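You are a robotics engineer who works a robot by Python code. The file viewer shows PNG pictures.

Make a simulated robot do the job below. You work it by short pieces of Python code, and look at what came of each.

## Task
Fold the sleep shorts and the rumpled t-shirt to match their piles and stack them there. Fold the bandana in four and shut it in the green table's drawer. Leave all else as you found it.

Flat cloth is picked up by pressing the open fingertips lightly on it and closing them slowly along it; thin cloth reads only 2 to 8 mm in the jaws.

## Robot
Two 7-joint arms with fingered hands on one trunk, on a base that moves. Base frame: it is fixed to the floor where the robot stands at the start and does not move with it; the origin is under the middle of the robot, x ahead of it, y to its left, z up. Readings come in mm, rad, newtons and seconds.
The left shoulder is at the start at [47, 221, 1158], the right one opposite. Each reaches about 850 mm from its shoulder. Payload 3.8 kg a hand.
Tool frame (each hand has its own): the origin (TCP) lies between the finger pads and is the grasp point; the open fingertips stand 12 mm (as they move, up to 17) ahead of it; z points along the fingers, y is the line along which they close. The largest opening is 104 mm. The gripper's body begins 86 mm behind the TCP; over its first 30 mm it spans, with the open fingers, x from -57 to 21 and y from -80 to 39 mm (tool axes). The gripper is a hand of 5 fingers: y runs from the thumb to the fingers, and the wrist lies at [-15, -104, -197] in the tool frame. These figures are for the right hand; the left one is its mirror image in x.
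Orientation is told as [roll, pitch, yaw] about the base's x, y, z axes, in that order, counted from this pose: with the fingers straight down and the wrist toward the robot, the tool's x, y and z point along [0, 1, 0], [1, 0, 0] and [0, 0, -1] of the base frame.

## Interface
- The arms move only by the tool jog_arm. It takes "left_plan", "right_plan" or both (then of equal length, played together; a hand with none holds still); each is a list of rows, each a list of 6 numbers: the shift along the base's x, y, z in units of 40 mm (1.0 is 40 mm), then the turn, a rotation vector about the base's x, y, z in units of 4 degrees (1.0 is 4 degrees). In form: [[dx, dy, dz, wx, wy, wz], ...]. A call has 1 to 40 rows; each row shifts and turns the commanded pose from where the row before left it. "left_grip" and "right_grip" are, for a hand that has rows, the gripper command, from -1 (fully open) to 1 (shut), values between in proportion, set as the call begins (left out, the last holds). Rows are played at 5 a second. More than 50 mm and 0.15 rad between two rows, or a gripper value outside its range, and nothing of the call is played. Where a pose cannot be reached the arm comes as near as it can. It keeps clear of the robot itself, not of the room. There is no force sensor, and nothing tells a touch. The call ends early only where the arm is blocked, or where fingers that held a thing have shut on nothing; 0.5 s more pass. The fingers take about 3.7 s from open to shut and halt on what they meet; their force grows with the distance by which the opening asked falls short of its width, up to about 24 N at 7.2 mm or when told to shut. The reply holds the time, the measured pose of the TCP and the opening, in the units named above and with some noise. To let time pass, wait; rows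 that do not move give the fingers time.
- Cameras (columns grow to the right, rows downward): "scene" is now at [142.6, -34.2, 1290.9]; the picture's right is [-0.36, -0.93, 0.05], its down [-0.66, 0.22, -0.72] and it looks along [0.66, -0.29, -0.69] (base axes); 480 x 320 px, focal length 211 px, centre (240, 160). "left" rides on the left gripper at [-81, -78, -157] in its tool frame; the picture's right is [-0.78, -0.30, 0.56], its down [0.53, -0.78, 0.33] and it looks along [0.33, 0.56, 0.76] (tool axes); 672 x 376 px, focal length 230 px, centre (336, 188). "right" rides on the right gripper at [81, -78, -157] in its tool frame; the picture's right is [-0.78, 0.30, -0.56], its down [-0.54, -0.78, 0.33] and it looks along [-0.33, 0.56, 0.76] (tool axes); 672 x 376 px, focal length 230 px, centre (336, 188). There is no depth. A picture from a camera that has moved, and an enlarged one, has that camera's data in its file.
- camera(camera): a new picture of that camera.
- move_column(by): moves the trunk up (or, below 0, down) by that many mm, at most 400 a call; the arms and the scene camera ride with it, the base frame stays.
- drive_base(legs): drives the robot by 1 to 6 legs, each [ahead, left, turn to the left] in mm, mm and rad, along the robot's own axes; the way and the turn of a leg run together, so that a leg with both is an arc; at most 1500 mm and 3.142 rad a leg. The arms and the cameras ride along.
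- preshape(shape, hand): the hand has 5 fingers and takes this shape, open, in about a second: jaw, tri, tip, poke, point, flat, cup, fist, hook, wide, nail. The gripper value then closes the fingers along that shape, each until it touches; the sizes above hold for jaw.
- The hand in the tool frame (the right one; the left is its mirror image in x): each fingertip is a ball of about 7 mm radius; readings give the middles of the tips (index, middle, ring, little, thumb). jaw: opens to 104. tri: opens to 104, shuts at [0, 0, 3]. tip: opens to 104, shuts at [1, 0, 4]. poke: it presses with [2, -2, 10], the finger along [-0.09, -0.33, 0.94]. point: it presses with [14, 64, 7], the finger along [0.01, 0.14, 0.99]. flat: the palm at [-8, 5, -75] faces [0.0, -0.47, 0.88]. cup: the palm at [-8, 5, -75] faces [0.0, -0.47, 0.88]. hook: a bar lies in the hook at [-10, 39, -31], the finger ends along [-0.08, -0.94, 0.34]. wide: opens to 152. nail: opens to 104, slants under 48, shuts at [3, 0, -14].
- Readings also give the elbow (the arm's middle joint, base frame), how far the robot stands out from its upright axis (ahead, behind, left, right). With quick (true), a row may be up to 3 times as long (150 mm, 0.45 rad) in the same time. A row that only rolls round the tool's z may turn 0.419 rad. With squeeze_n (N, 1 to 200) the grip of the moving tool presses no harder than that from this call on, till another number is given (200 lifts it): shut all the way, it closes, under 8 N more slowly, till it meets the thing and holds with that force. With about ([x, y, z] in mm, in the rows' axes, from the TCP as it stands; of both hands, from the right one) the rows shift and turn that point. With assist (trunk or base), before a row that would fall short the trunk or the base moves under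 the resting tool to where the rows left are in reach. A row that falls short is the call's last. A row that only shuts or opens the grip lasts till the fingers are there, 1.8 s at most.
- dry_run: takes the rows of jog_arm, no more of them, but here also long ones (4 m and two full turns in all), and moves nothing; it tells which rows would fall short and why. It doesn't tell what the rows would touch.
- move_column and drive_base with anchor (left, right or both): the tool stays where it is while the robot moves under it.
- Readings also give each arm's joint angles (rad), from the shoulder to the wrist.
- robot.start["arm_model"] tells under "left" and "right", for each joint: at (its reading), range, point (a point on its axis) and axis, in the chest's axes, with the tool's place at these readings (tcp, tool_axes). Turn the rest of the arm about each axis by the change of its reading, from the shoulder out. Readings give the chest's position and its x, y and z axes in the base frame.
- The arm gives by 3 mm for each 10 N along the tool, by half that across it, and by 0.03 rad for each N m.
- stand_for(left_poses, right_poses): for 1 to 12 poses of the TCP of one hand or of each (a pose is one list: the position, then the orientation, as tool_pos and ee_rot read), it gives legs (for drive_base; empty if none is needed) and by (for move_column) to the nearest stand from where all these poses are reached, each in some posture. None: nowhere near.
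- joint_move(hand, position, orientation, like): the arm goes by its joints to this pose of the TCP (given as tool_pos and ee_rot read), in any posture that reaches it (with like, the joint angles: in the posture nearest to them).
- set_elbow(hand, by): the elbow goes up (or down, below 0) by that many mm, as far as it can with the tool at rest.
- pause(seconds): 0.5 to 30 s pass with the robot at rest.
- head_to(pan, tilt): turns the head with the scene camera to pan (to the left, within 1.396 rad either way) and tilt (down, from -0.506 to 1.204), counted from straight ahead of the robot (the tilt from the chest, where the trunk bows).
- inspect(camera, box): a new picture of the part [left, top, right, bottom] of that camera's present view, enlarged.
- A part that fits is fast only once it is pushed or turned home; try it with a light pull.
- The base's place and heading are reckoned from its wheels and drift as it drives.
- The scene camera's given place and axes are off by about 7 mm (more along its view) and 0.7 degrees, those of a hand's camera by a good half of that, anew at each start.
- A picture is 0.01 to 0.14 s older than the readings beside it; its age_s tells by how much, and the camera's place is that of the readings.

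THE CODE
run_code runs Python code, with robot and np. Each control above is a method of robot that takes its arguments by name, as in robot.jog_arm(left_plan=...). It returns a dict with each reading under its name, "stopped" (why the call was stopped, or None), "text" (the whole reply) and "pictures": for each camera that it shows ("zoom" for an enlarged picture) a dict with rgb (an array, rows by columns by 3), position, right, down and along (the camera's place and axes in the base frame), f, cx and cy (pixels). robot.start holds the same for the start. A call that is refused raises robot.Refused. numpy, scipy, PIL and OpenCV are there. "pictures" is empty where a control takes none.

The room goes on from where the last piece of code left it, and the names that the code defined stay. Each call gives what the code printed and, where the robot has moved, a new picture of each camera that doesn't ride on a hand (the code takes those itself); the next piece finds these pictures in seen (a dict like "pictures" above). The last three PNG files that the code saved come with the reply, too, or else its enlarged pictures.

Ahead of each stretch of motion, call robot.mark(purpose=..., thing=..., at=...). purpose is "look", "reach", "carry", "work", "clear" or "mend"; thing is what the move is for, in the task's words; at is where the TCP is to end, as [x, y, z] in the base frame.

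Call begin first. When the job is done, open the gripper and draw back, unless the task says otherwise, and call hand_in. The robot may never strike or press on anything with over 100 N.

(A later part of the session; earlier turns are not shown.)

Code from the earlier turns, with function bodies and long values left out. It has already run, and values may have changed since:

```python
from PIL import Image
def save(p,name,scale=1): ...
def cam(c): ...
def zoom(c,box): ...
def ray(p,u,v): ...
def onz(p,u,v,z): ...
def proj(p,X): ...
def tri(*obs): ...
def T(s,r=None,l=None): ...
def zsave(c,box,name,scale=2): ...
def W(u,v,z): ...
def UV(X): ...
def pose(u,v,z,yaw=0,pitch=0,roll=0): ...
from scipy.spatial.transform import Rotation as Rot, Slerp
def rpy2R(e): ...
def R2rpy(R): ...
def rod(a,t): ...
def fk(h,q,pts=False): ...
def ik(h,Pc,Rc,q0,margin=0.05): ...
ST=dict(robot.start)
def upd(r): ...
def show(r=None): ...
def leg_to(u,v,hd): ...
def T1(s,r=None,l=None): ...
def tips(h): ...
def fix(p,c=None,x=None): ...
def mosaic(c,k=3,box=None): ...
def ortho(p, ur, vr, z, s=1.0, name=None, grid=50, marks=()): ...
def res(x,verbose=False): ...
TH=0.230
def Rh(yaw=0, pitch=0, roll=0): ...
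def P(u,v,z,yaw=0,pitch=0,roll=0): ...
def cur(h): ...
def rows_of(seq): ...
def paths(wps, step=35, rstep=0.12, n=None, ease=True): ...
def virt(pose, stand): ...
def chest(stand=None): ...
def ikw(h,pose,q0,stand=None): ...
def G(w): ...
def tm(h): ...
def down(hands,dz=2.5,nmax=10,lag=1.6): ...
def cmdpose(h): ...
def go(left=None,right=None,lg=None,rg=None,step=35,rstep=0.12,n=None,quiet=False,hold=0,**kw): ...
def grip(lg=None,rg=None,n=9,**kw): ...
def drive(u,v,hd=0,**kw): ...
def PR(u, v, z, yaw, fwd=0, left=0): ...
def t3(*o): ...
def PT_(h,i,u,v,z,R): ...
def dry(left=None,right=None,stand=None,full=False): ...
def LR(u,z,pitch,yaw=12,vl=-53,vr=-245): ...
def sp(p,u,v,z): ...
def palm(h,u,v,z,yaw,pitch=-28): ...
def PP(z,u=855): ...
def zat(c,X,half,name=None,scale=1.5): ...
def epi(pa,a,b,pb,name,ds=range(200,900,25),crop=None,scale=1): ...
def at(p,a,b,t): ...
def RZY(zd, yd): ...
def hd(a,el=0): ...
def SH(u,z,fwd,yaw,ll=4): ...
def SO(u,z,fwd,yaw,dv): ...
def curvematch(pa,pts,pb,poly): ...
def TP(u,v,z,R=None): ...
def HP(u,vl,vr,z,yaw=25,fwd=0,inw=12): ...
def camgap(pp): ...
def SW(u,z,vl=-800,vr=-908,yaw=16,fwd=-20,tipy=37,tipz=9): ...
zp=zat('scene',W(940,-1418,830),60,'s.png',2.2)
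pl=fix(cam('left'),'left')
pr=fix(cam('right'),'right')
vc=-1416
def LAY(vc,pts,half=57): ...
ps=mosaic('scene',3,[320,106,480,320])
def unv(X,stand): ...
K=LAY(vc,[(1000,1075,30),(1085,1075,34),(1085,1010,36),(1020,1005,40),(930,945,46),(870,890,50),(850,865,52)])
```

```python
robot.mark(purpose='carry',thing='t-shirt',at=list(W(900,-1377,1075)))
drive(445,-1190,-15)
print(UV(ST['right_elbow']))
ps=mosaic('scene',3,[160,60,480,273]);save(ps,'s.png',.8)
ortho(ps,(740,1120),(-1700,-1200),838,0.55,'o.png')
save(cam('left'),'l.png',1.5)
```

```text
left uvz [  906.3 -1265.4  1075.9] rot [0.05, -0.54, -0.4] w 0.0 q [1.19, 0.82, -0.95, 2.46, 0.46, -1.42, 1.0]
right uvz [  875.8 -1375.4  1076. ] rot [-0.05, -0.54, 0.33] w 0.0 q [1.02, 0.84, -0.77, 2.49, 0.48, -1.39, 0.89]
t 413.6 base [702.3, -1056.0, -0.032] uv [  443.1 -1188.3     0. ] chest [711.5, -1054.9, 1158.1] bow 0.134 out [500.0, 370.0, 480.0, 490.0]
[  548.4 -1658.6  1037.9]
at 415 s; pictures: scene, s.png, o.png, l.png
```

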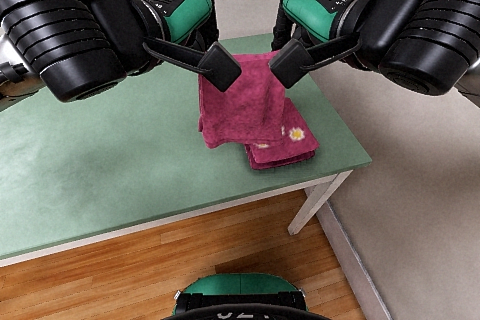

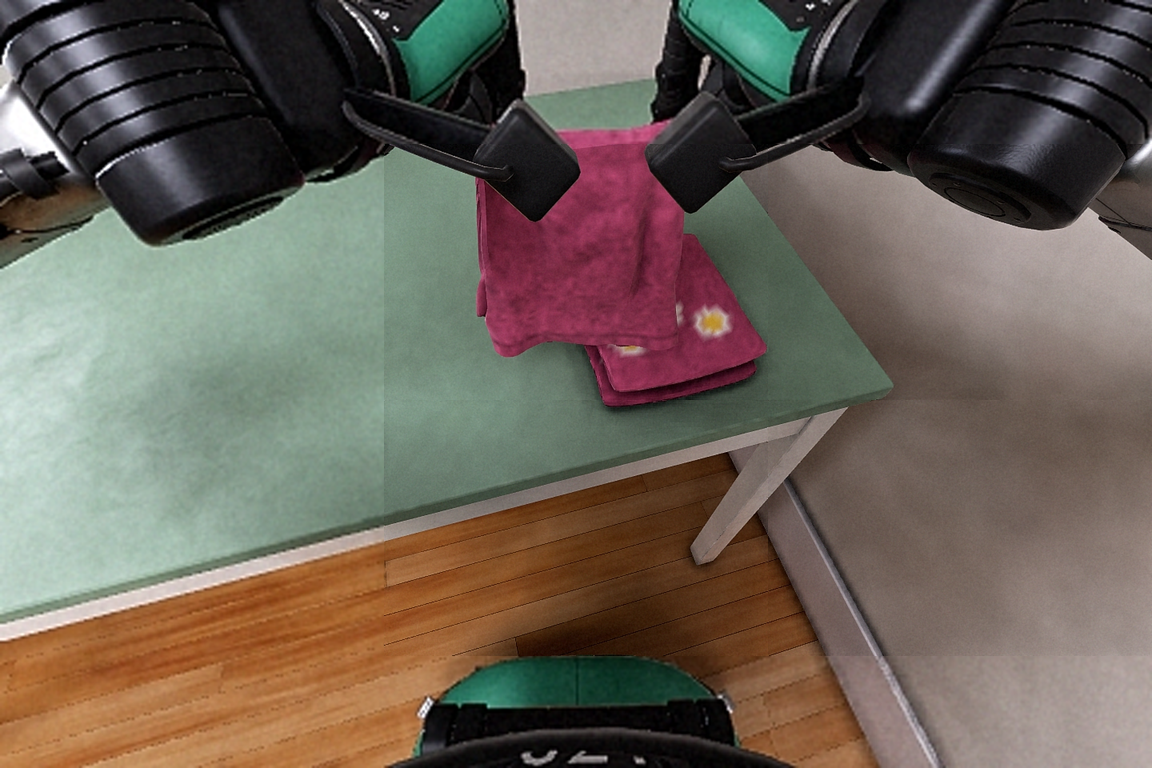

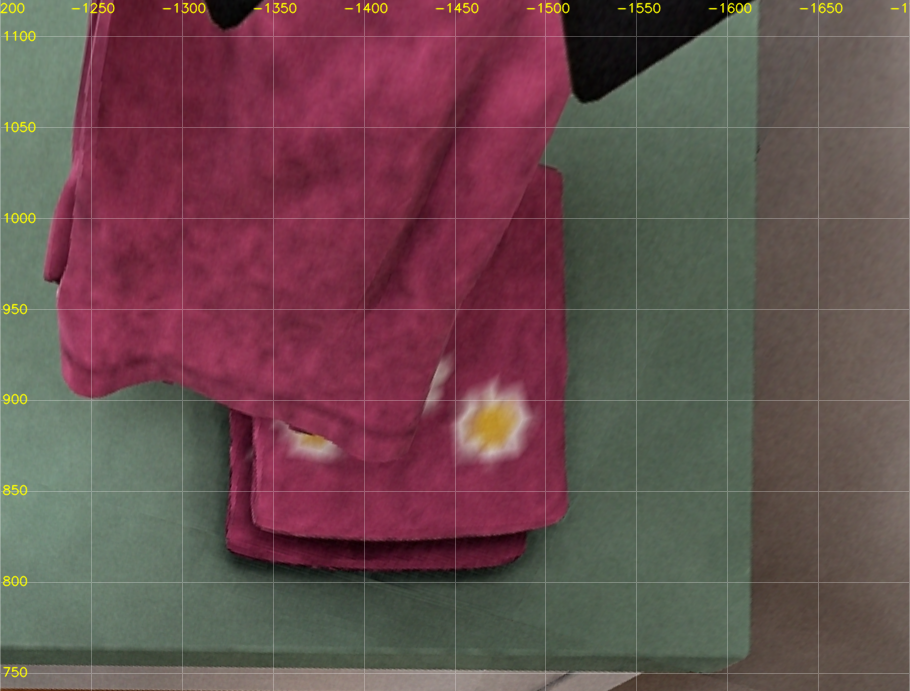

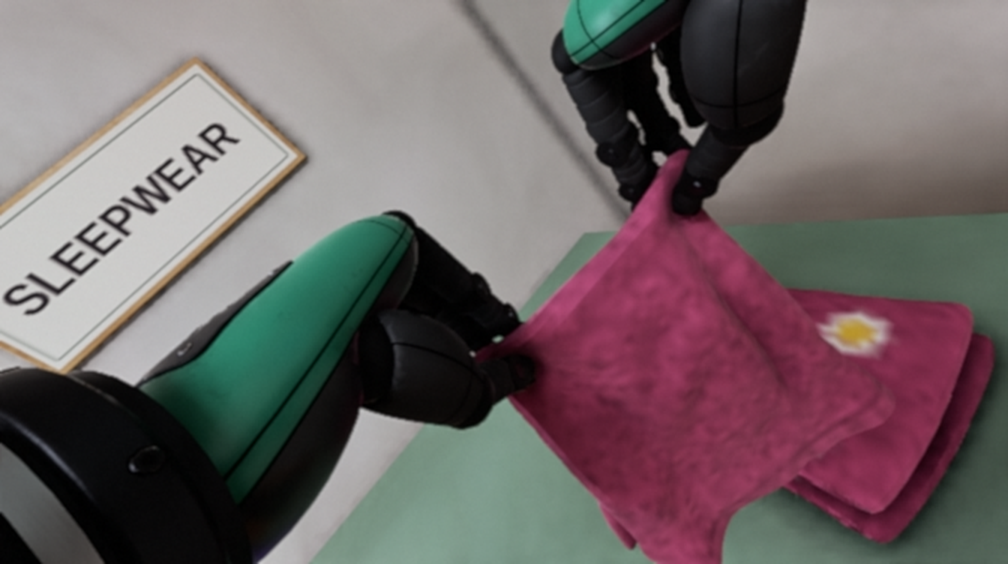

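```python
vc=-1423
K=LAY(vc+30,[(1000,1075,32)])+LAY(vc,[(1095,1060,36)])
robot.mark(purpose='carry',thing='t-shirt',at=list(K[-1][1][0]))
go([k[0] for k in K],[k[1] for k in K],step=22,hold=2)
print(UV(ST['right_elbow']))
z=zat('scene',W(960,-1423,900),75,'s.png',2.2)
pl=fix(cam('left'),'left');save(pl,'l.png',1.5);pr=fix(cam('right'),'right');save(pr,'r.png',1.5)
```

```text
left off by [-1.1 -3.3 -0.3]
right off by [-0.2 -2.3 -0.7]
left uvz [ 1093.9 -1369.3  1059.7] rot [0.1, -0.64, -0.15] w 0.0 q [1.35, 0.34, -1.14, 1.62, 0.09, -1.25, 1.04]
right uvz [ 1094.8 -1482.3  1059.3] rot [-0.09, -0.63, 0.61] w 0.0 q [1.19, 0.65, -0.8, 1.5, 1.07, -0.66, -0.04]
t 417.9 base [702.5, -1056.5, -0.032] uv [  443.1 -1188.8     0. ] chest [711.6, -1057.7, 1158.7] bow 0.134 out [740.0, 370.0, 360.0, 460.0]
[  604.4 -1629.8  1050.9]
at 419 s; pictures: scene, s.png, l.png, r.png
```

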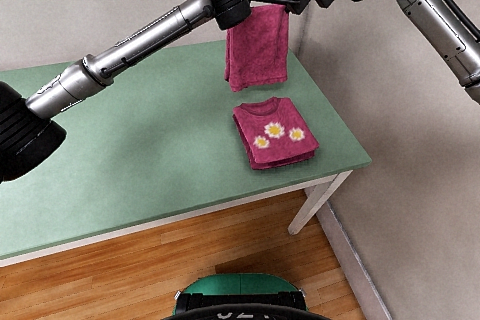

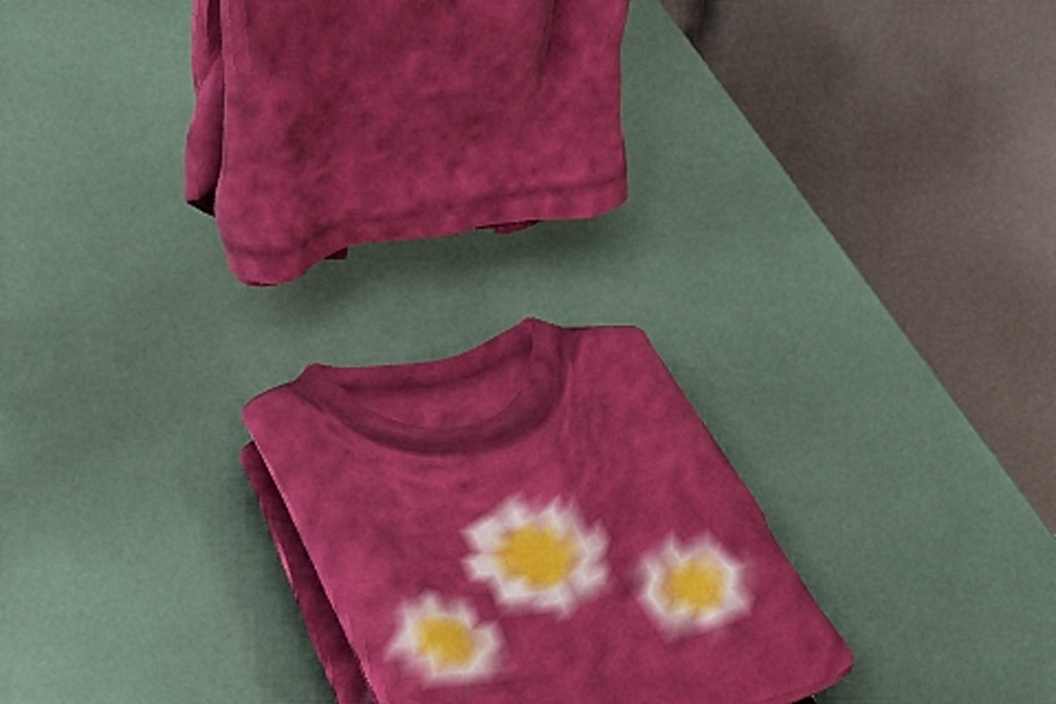

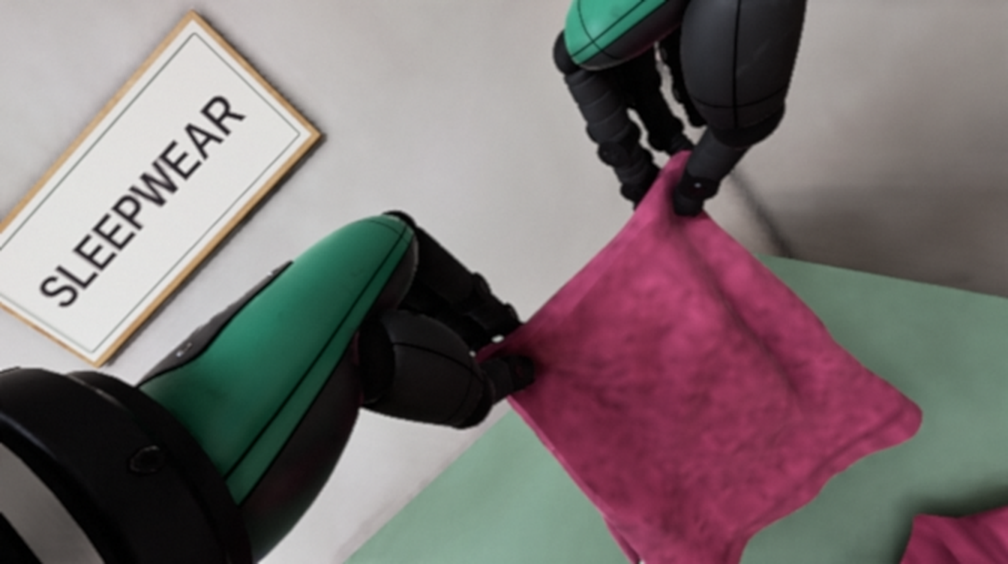

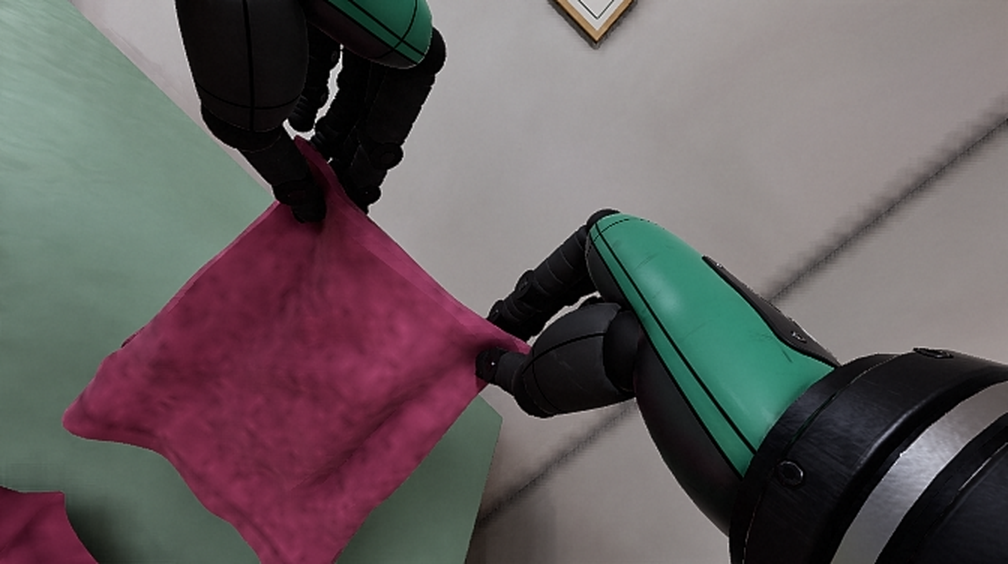

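```python
print('hemL',t3((z,255,283),(pr,64/1.5,425/1.5)),'hemR',t3((z,627,200),(pl,922/1.5,418/1.5)))
print('pile shoulder R',t3((z,640,327),(pl,915/1.5,516/1.5)),'pile shoulder L',t3((z,244,410),(pr,63/1.5,493/1.5)))
print('vs earlier view',t3((z,530,318),(zp,833,72)),t3((z,315,364),(zp,538,79)),t3((z,540,558),(zp,948,388)),t3((z,445,640),(zp,862,475)))
z2=zat('scene',W(930,-1423,838),60,'s.png',2.2)
ortho(z2,(780,1100),(-1580,-1270),842,0.42,'o.png')
```

```text
hemL (array([ 1043.3, -1344.9,   881.5]), array([6.4, 3.8])) hemR (array([ 1044.4, -1497.4,   889.9]), array([4.7, 3. ]))
pile shoulder R (array([ 1020.3, -1477.1,   857.8]), array([57. , 46.6])) pile shoulder L (array([ 1065.6, -1347.3,   791.6]), array([14.3,  8. ]))
vs earlier view (array([ 1057.1, -1471.1,   827.9]), array([2.6, 3.5])) (array([ 1055.1, -1371.5,   827.8]), array([3. , 3.9])) (array([  922.2, -1422.5,   832.6]), array([4.8, 6.4])) (array([  888.4, -1371.5,   839.8]), array([3.2, 4.2]))
at 419 s; pictures: s.png, o.png
```

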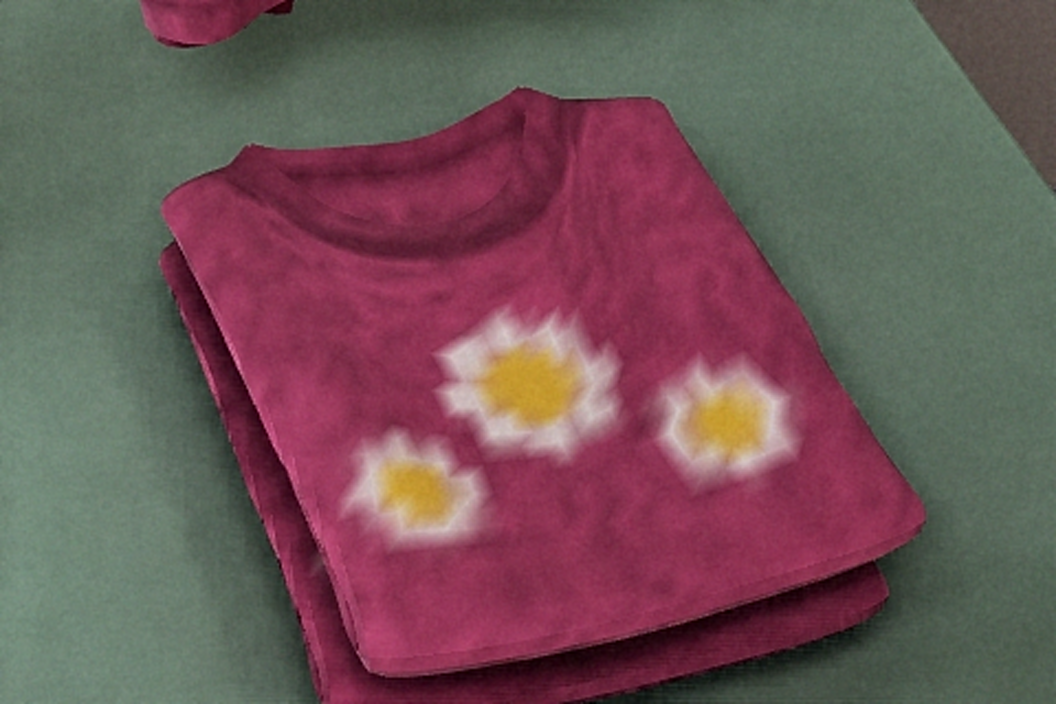

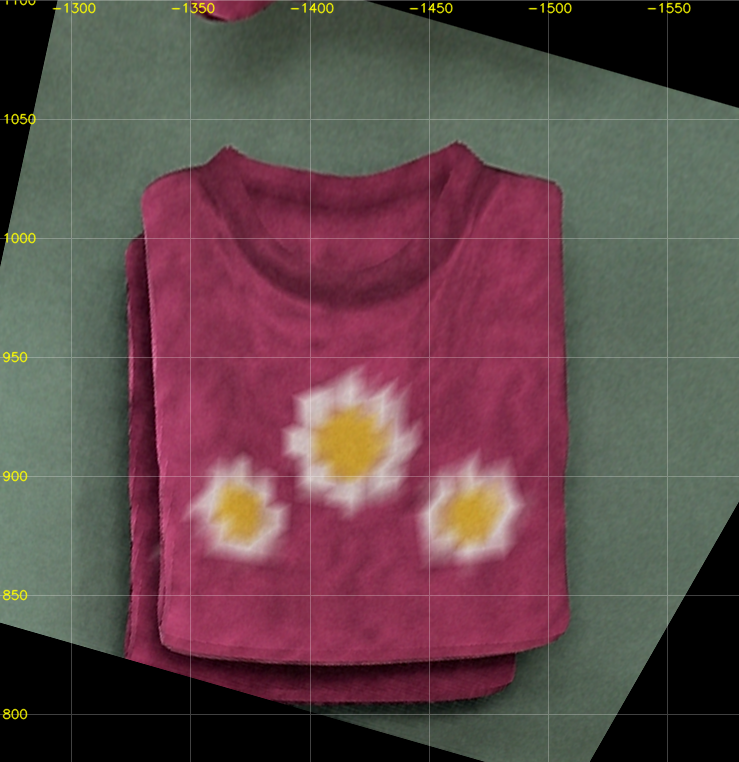

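```python
vc=-1424
K=LAY(vc,[(1062,1032,54)])
K2=LAY(vc,[(1020,1008,56),(960,975,58),(905,935,58),(868,895,56),(848,868,54)])
print([camgap(k) for k in K+K2])
if dry([k[0] for k in K+K2],[k[1] for k in K+K2]):
    robot.mark(purpose='carry',thing='t-shirt',at=list(K2[-1][1][0]))
    go([k[0] for k in K],[k[1] for k in K],step=14,rstep=0.06)
    print(UV(ST['right_elbow']))
    z=zat('scene',W(1020,-1423,900),60,'s.png',2.2)
    pl=fix(cam('left'),'left');save(pl,'l.png',1.5);pr=fix(cam('right'),'right');save(pr,'r.png',1.5)
```

```text
[41, 40, 40, 40, 40, 41]
every row is in reach
left off by [-0.8 -3.4 -0.5]
right off by [ 0.1 -2.1 -0.5]
left uvz [ 1061.2 -1370.4  1031.5] rot [0.28, -0.92, -0.26] w 0.0 q [1.24, 0.38, -1.32, 1.75, -0.4, -1.28, 1.27]
right uvz [ 1062.1 -1483.1  1031.5] rot [-0.27, -0.93, 0.72] w 0.0 q [0.83, 0.74, -0.66, 1.72, 0.71, -0.26, 0.1]
t 421.1 base [702.5, -1056.5, -0.032] uv [  443.1 -1188.8     0. ] chest [711.7, -1057.7, 1158.6] bow 0.135 out [700.0, 370.0, 370.0, 490.0]
[  541.4 -1635.6   993. ]
at 422 s; pictures: scene, s.png, l.png, r.png
```

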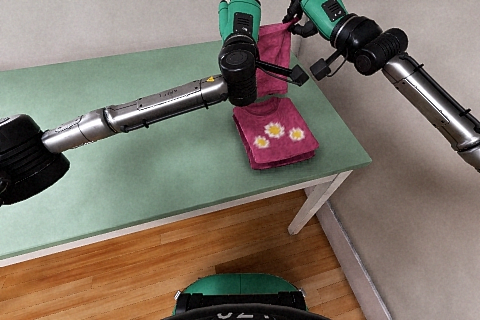

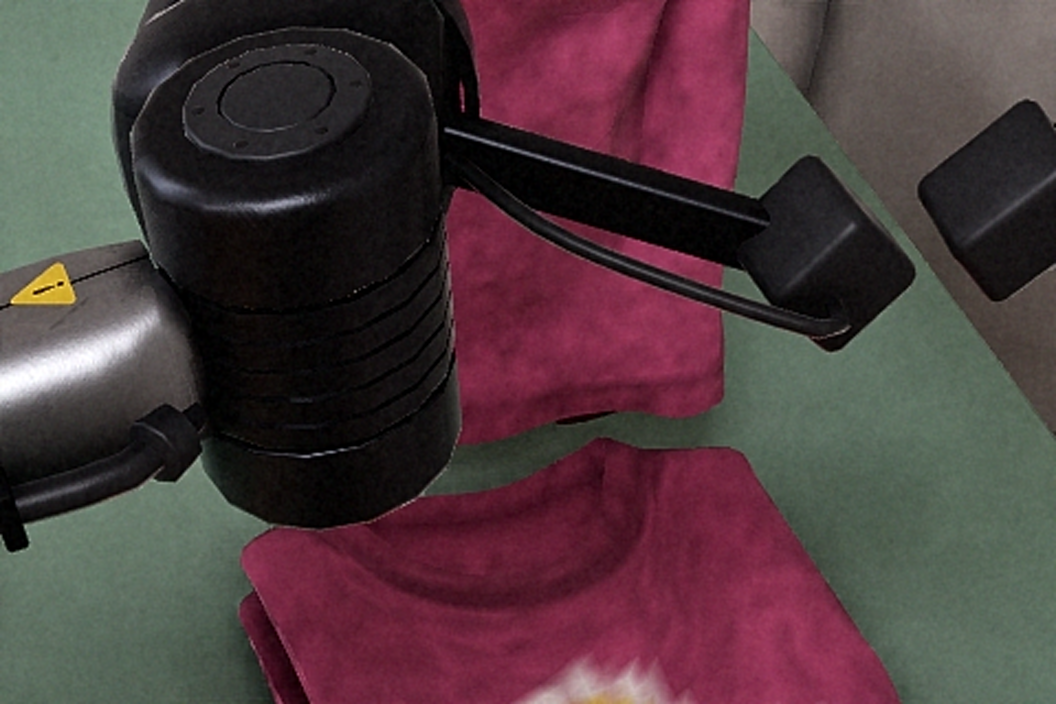

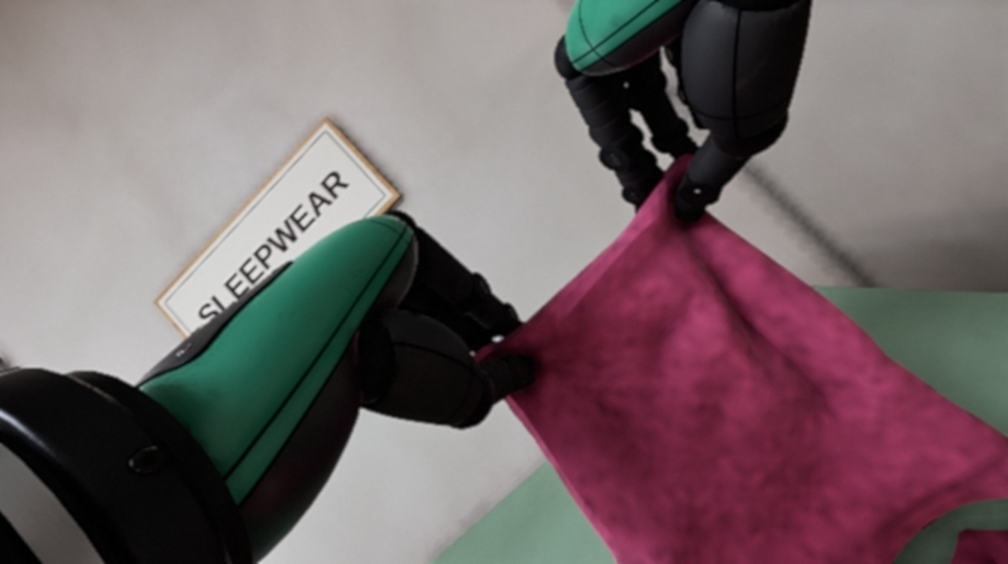

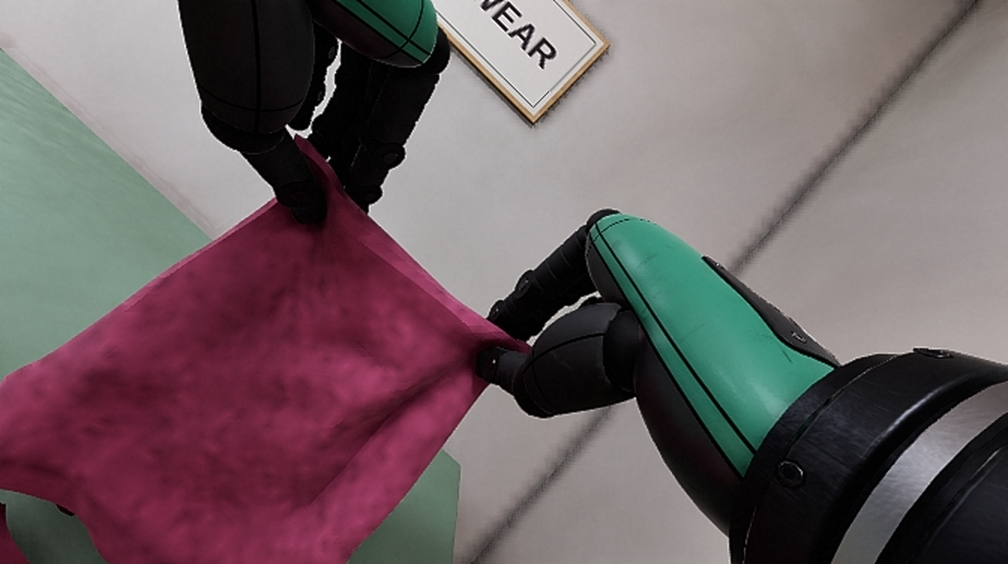

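```python
for zz in (845,855,865): print(UV(onz(z,722,400,zz)))
vc=-1422
K=LAY(vc,[(1070,1009,55),(1045,1001,56),(1000,996,56),(965,978,56)])
robot.mark(purpose='carry',thing='t-shirt',at=list(K2[-1][1][0]))
go([k[0] for k in K],[k[1] for k in K],step=14,rstep=0.06)
print(UV(ST['right_elbow']))
z=zat('scene',W(990,-1423,880),70,'s.png',2.2)
pl=fix(cam('left'),'left');save(pl,'l.png',1.5);pr=fix(cam('right'),'right');save(pr,'r.png',1.5)
```

```text
[ 1043.5 -1508.    845. ]
[ 1032.5 -1501.3   855. ]
[ 1021.4 -1494.6   865. ]
left off by [-1.1 -2.6 -0.3]
right off by [-0.1 -2.5 -0.7]
left uvz [  963.9 -1367.6   977.7] rot [0.31, -0.96, -0.28] w 0.0 q [1.08, 0.37, -1.45, 1.93, -0.63, -1.5, 1.31]
right uvz [  964.9 -1481.5   977.3] rot [-0.3, -0.96, 0.74] w 0.0 q [0.3, 0.82, -0.36, 2.03, 0.54, -0.17, 0.13]
t 424.4 base [702.5, -1056.5, -0.032] uv [  443.1 -1188.8     0. ] chest [711.6, -1057.8, 1158.6] bow 0.134 out [600.0, 370.0, 350.0, 510.0]
[  437.8 -1630.7   952.9]
at 425 s; pictures: scene, s.png, l.png, r.png
```

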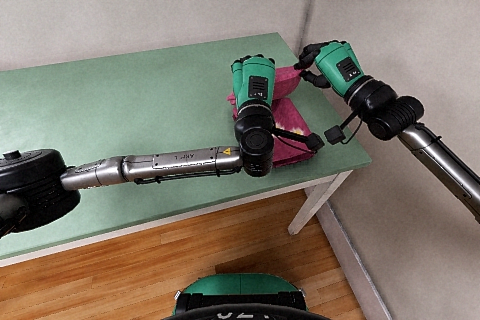

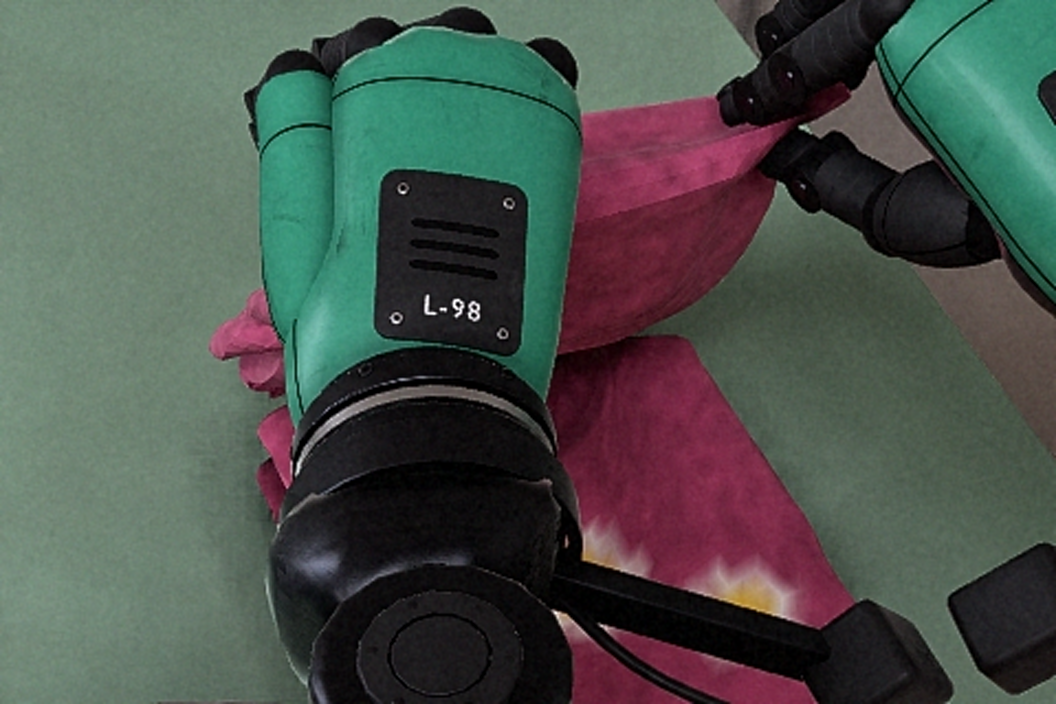

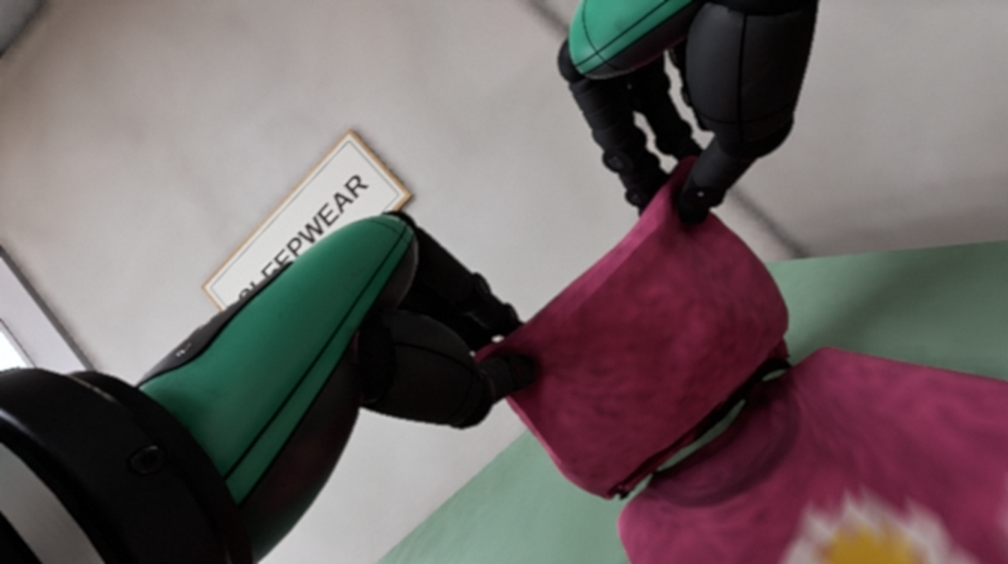

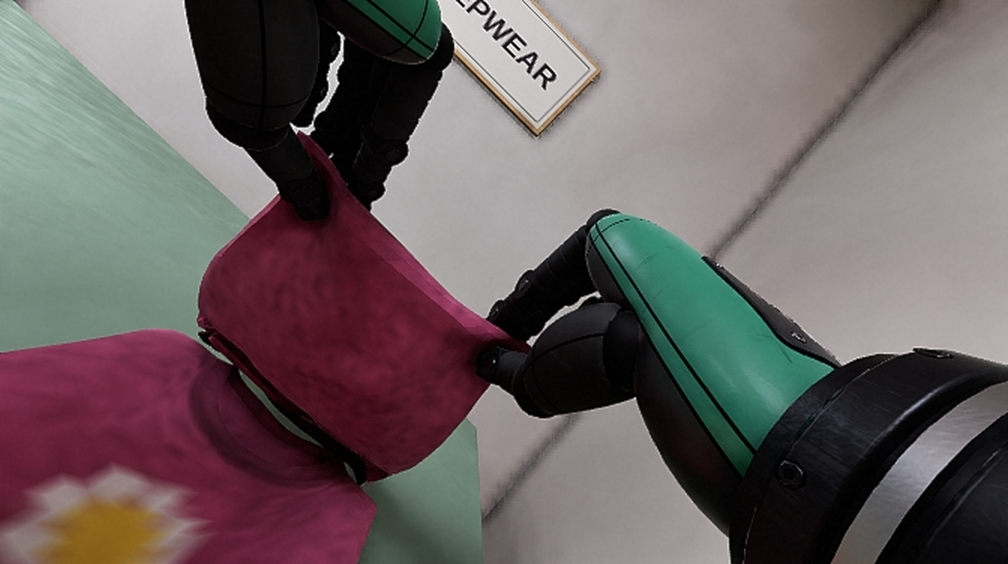

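```python
vc=-1420
K=LAY(vc,[(915,952,55),(875,915,54),(848,880,52)])
robot.mark(purpose='carry',thing='t-shirt',at=list(K[-1][1][0]))
go([k[0] for k in K],[k[1] for k in K],step=14,rstep=0.06)
print(UV(ST['right_elbow']))
z=zat('scene',W(940,-1423,850),62,'s.png',2.2)
ortho(z,(780,1120),(-1580,-1270),855,0.42,'o.png')
pl=fix(cam('left'),'left');save(pl,'l.png',1.5);pr=fix(cam('right'),'right')
```

```text
left off by [-0.9 -2.9 -0.4]
right off by [-0.1 -2.2 -0.6]
left uvz [  847.1 -1365.9   879.6] rot [0.25, -0.89, -0.24] w 0.0 q [0.89, 0.28, -1.68, 1.96, -0.83, -1.71, 1.41]
right uvz [  847.9 -1479.2   879.4] rot [-0.24, -0.9, 0.7] w 0.0 q [-0.31, 0.87, -0.11, 2.19, 0.44, 0.06, 0.09]
t 428.2 base [702.5, -1056.5, -0.032] uv [  443.1 -1188.8     0. ] chest [711.7, -1057.8, 1158.2] bow 0.135 out [490.0, 370.0, 330.0, 520.0]
[  319.6 -1613.3   967.1]
at 429 s; pictures: scene, s.png, o.png, l.png
```

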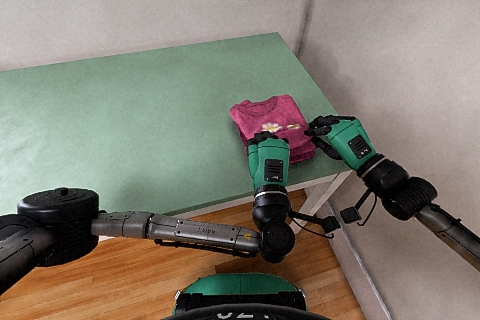

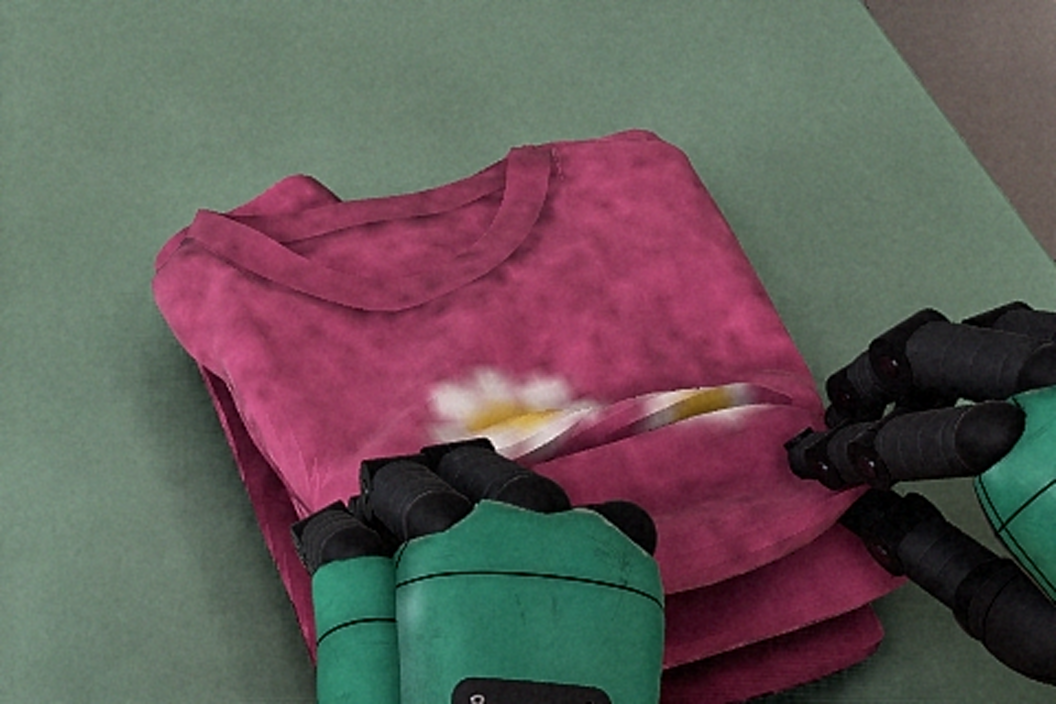

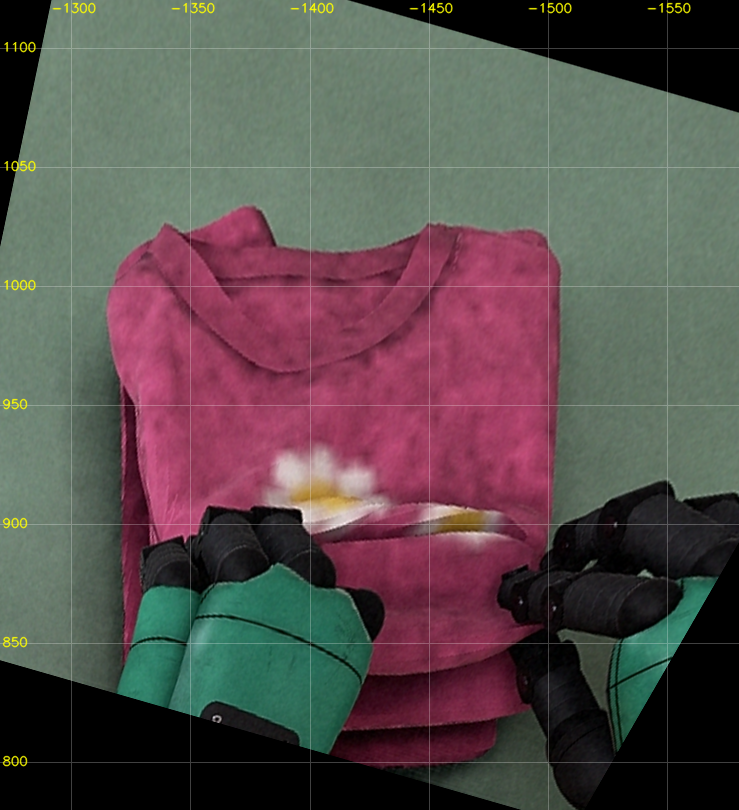

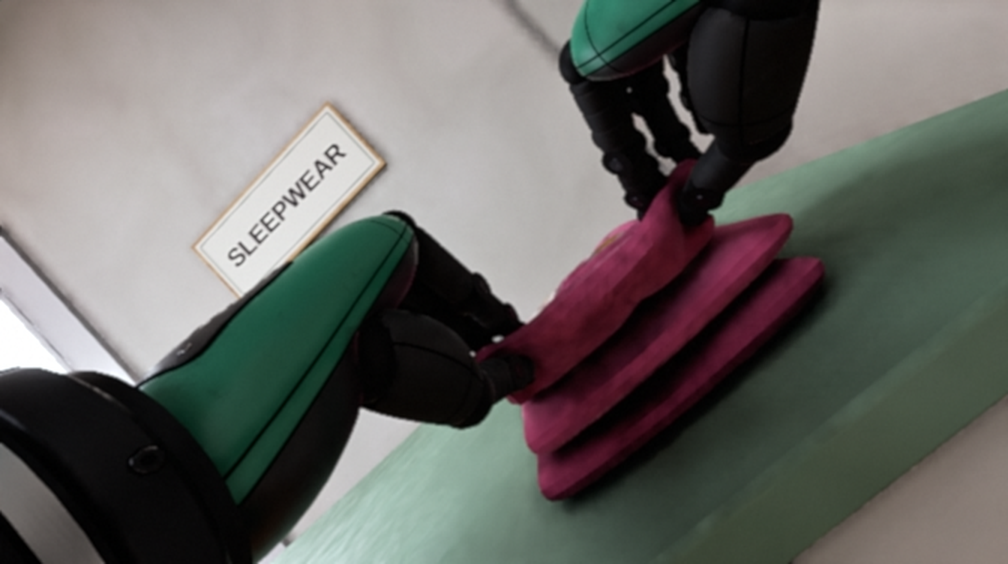

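```python
vc=-1421
A=LAY(vc,[(844,871,52)]);B=LAY(vc,[(838,875,52)]);C=LAY(vc,[(805,884,50),(805,915,44)])+[HP(860,vc+70,vc-70,965,yaw=20,fwd=35,inw=8)]
if dry([k[0] for k in A+B+C],[k[1] for k in A+B+C]):
    go([A[0][0]],[A[0][1]],step=6,quiet=True)
    robot.mark(purpose='clear',thing='t-shirt',at=list(C[-1][1][0]))
    go([B[0][0]],[B[0][1]],lg=G(36),rg=G(36),n=5,hold=2,quiet=True)
    go([k[0] for k in C],[k[1] for k in C],step=15)
    print(UV(ST['right_elbow']))
    z=zat('scene',W(940,-1423,850),62,'s.png',2.2)
    pl=fix(cam('left'),'left');save(pl,'l.png',1.5);pr=fix(cam('right'),'right');save(pr,'r.png',1.5)
```

```text
every row is in reach
left off by [-0.6 -2.7  0.3]
right off by [-0.3 -2.1  0. ]
left off by [-0.8 -2.2 -0.7]
right off by [-0.5 -2.3 -0.5]
left off by [-1.  -3.1 -0.5]
right off by [-0.4 -2.9 -0.4]
left uvz [  859.  -1354.1   964.5] rot [0.09, -0.62, -0.15] w 35.9 q [0.8, 0.27, -1.24, 2.22, -0.48, -1.7, 1.03]
right uvz [  859.6 -1493.9   964.6] rot [-0.08, -0.62, 0.61] w 37.0 q [-0.1, 1.29, 0.0, 2.34, 0.77, -0.37, 0.39]
t 434.1 base [702.4, -1056.5, -0.032] uv [  443.  -1188.8     0. ] chest [711.7, -1057.8, 1158.2] bow 0.135 out [530.0, 370.0, 340.0, 580.0]
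[  367.3 -1689.4  1068.1]
at 434 s; pictures: scene, s.png, l.png, r.png
```

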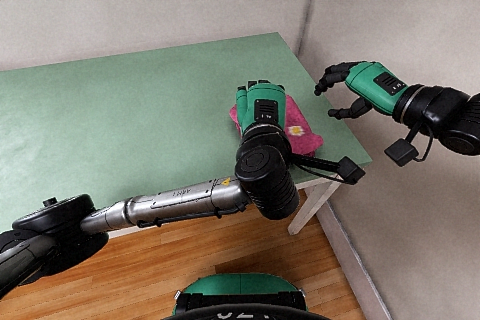

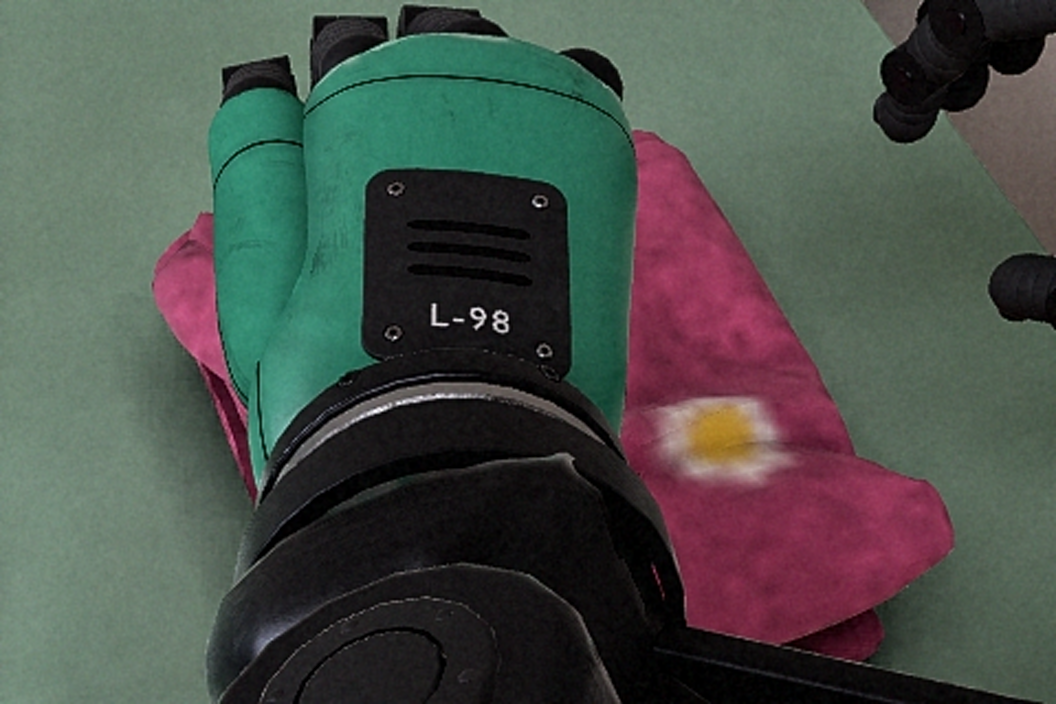

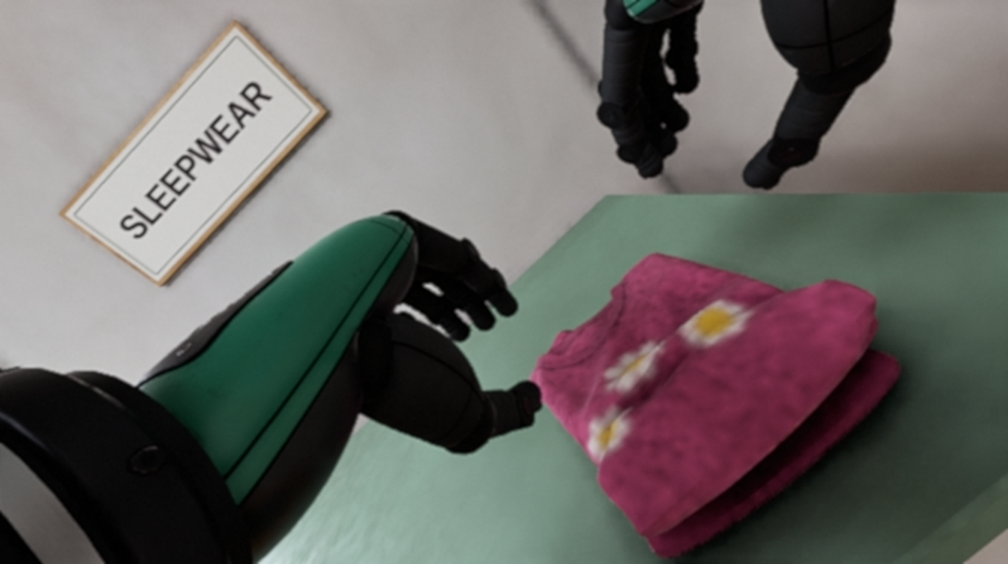

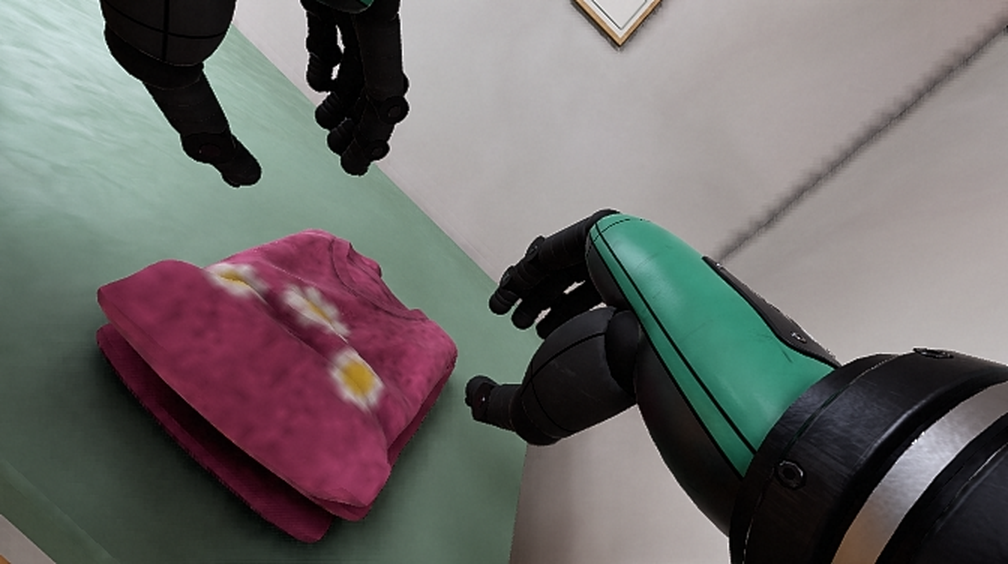

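```python
zl=zat('left',W(900,-1423,860),150,'l.png',1.6)
zr=zat('right',W(900,-1423,860),150,'r.png',1.6)
a=ortho(zl,(760,1100),(-1580,-1270),862,0.55,'o.png');b=ortho(zr,(760,1100),(-1580,-1270),862,0.55,'o2.png')
Image.fromarray(np.hstack([np.array(Image.open('o.png')),np.array(Image.open('o2.png'))])).save('o.png')
```

```text
at 434 s; pictures: r.png, o2.png, o.png
```

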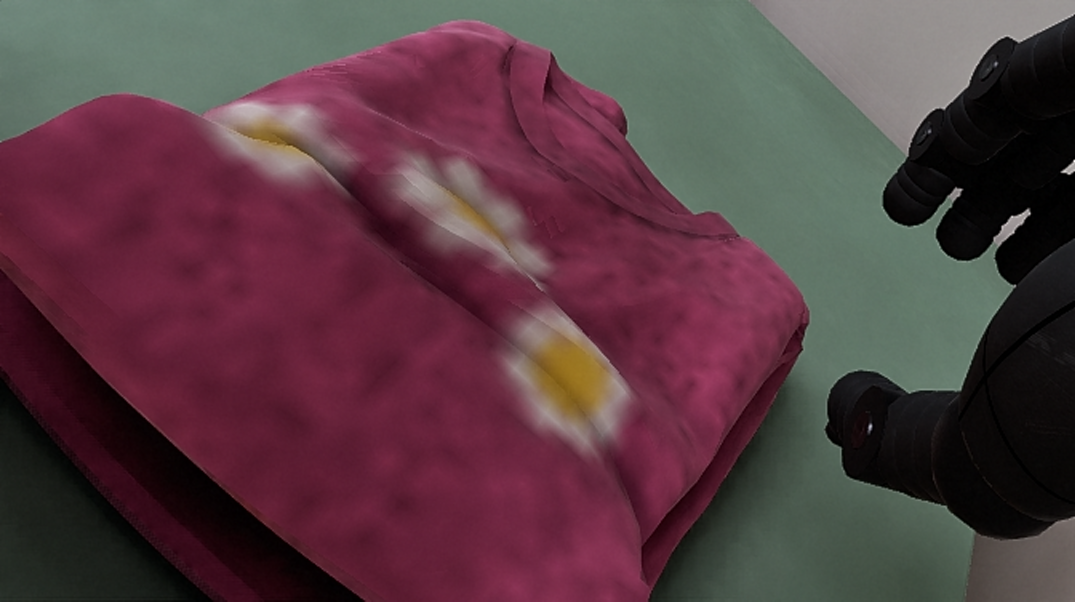

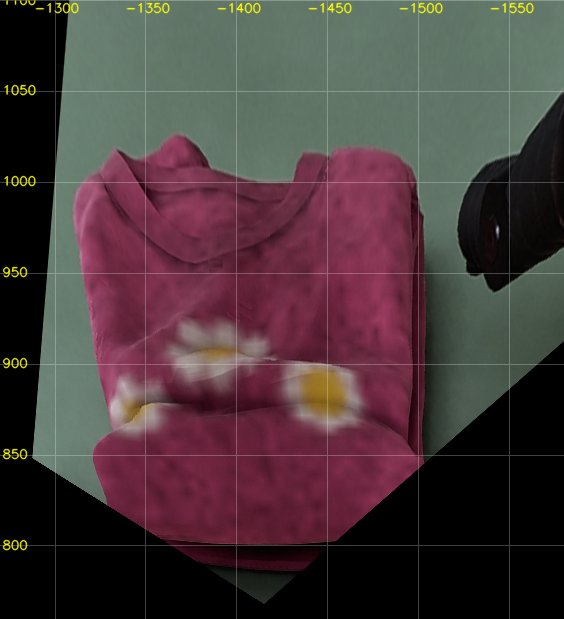

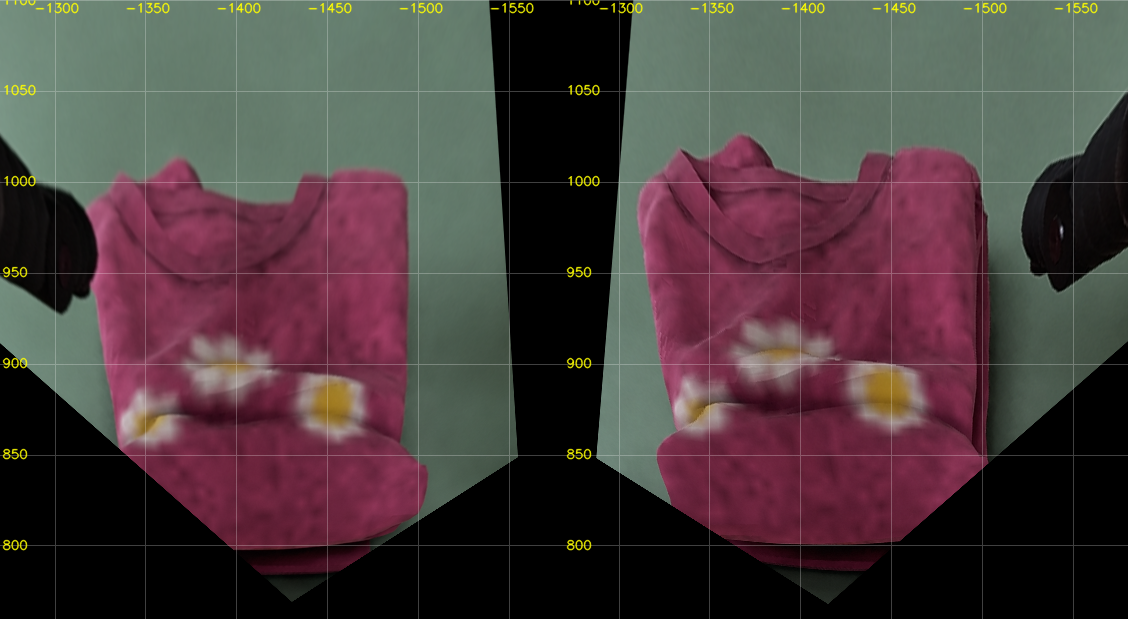

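```python
f=1/1.5
print('hump R',t3((z,925,480),(pl,832*f,281*f)))
print('corner R',t3((z,952,545),(pl,877*f,310*f)))
print('flower R',t3((z,722,435),(pl,712*f,324*f),(pr,356*f,380*f)))
print('flower M',t3((pl,633*f,367*f),(pr,316*f,310*f)))
print('flower L',t3((pl,606*f,438*f),(pr,235*f,278*f)))
print('corner L',t3((pl,650*f,538*f),(pr,98*f,297*f)))
print('shoulder L',t3((z,153,280),(pr,312*f,231*f)))
print('collar L',t3((z,200,212),(pr,350*f,242*f)))
print('shoulder R',t3((z,645,131),(pl,655*f,254*f),(pr,440*f,328*f)))
```

```text
hump R (array([  867.7, -1526.4,   834. ]), array([8.8, 2.7]))
corner R (array([  835.8, -1514.8,   838.6]), array([22.4,  7.8]))
flower R (array([  869. , -1449.4,   873.8]), array([15.8,  4.1,  0.9]))
flower M (array([  885.7, -1394.4,   875.1]), array([2.5, 2.5]))
flower L (array([  861.6, -1350.9,   870.6]), array([3.7, 3.8]))
corner L (array([  801. , -1342.8,   870.1]), array([4.2, 4.6]))
shoulder L (array([  986.8, -1312.8,   862.7]), array([9.8, 2.3]))
collar L (array([ 1013.7, -1335.9,   865. ]), array([1.4, 0.3]))
shoulder R (array([  976.3, -1473.5,   883.8]), array([32.2, 10.6,  5.8]))
at 434 s; pictures: none, as the robot has not moved
```

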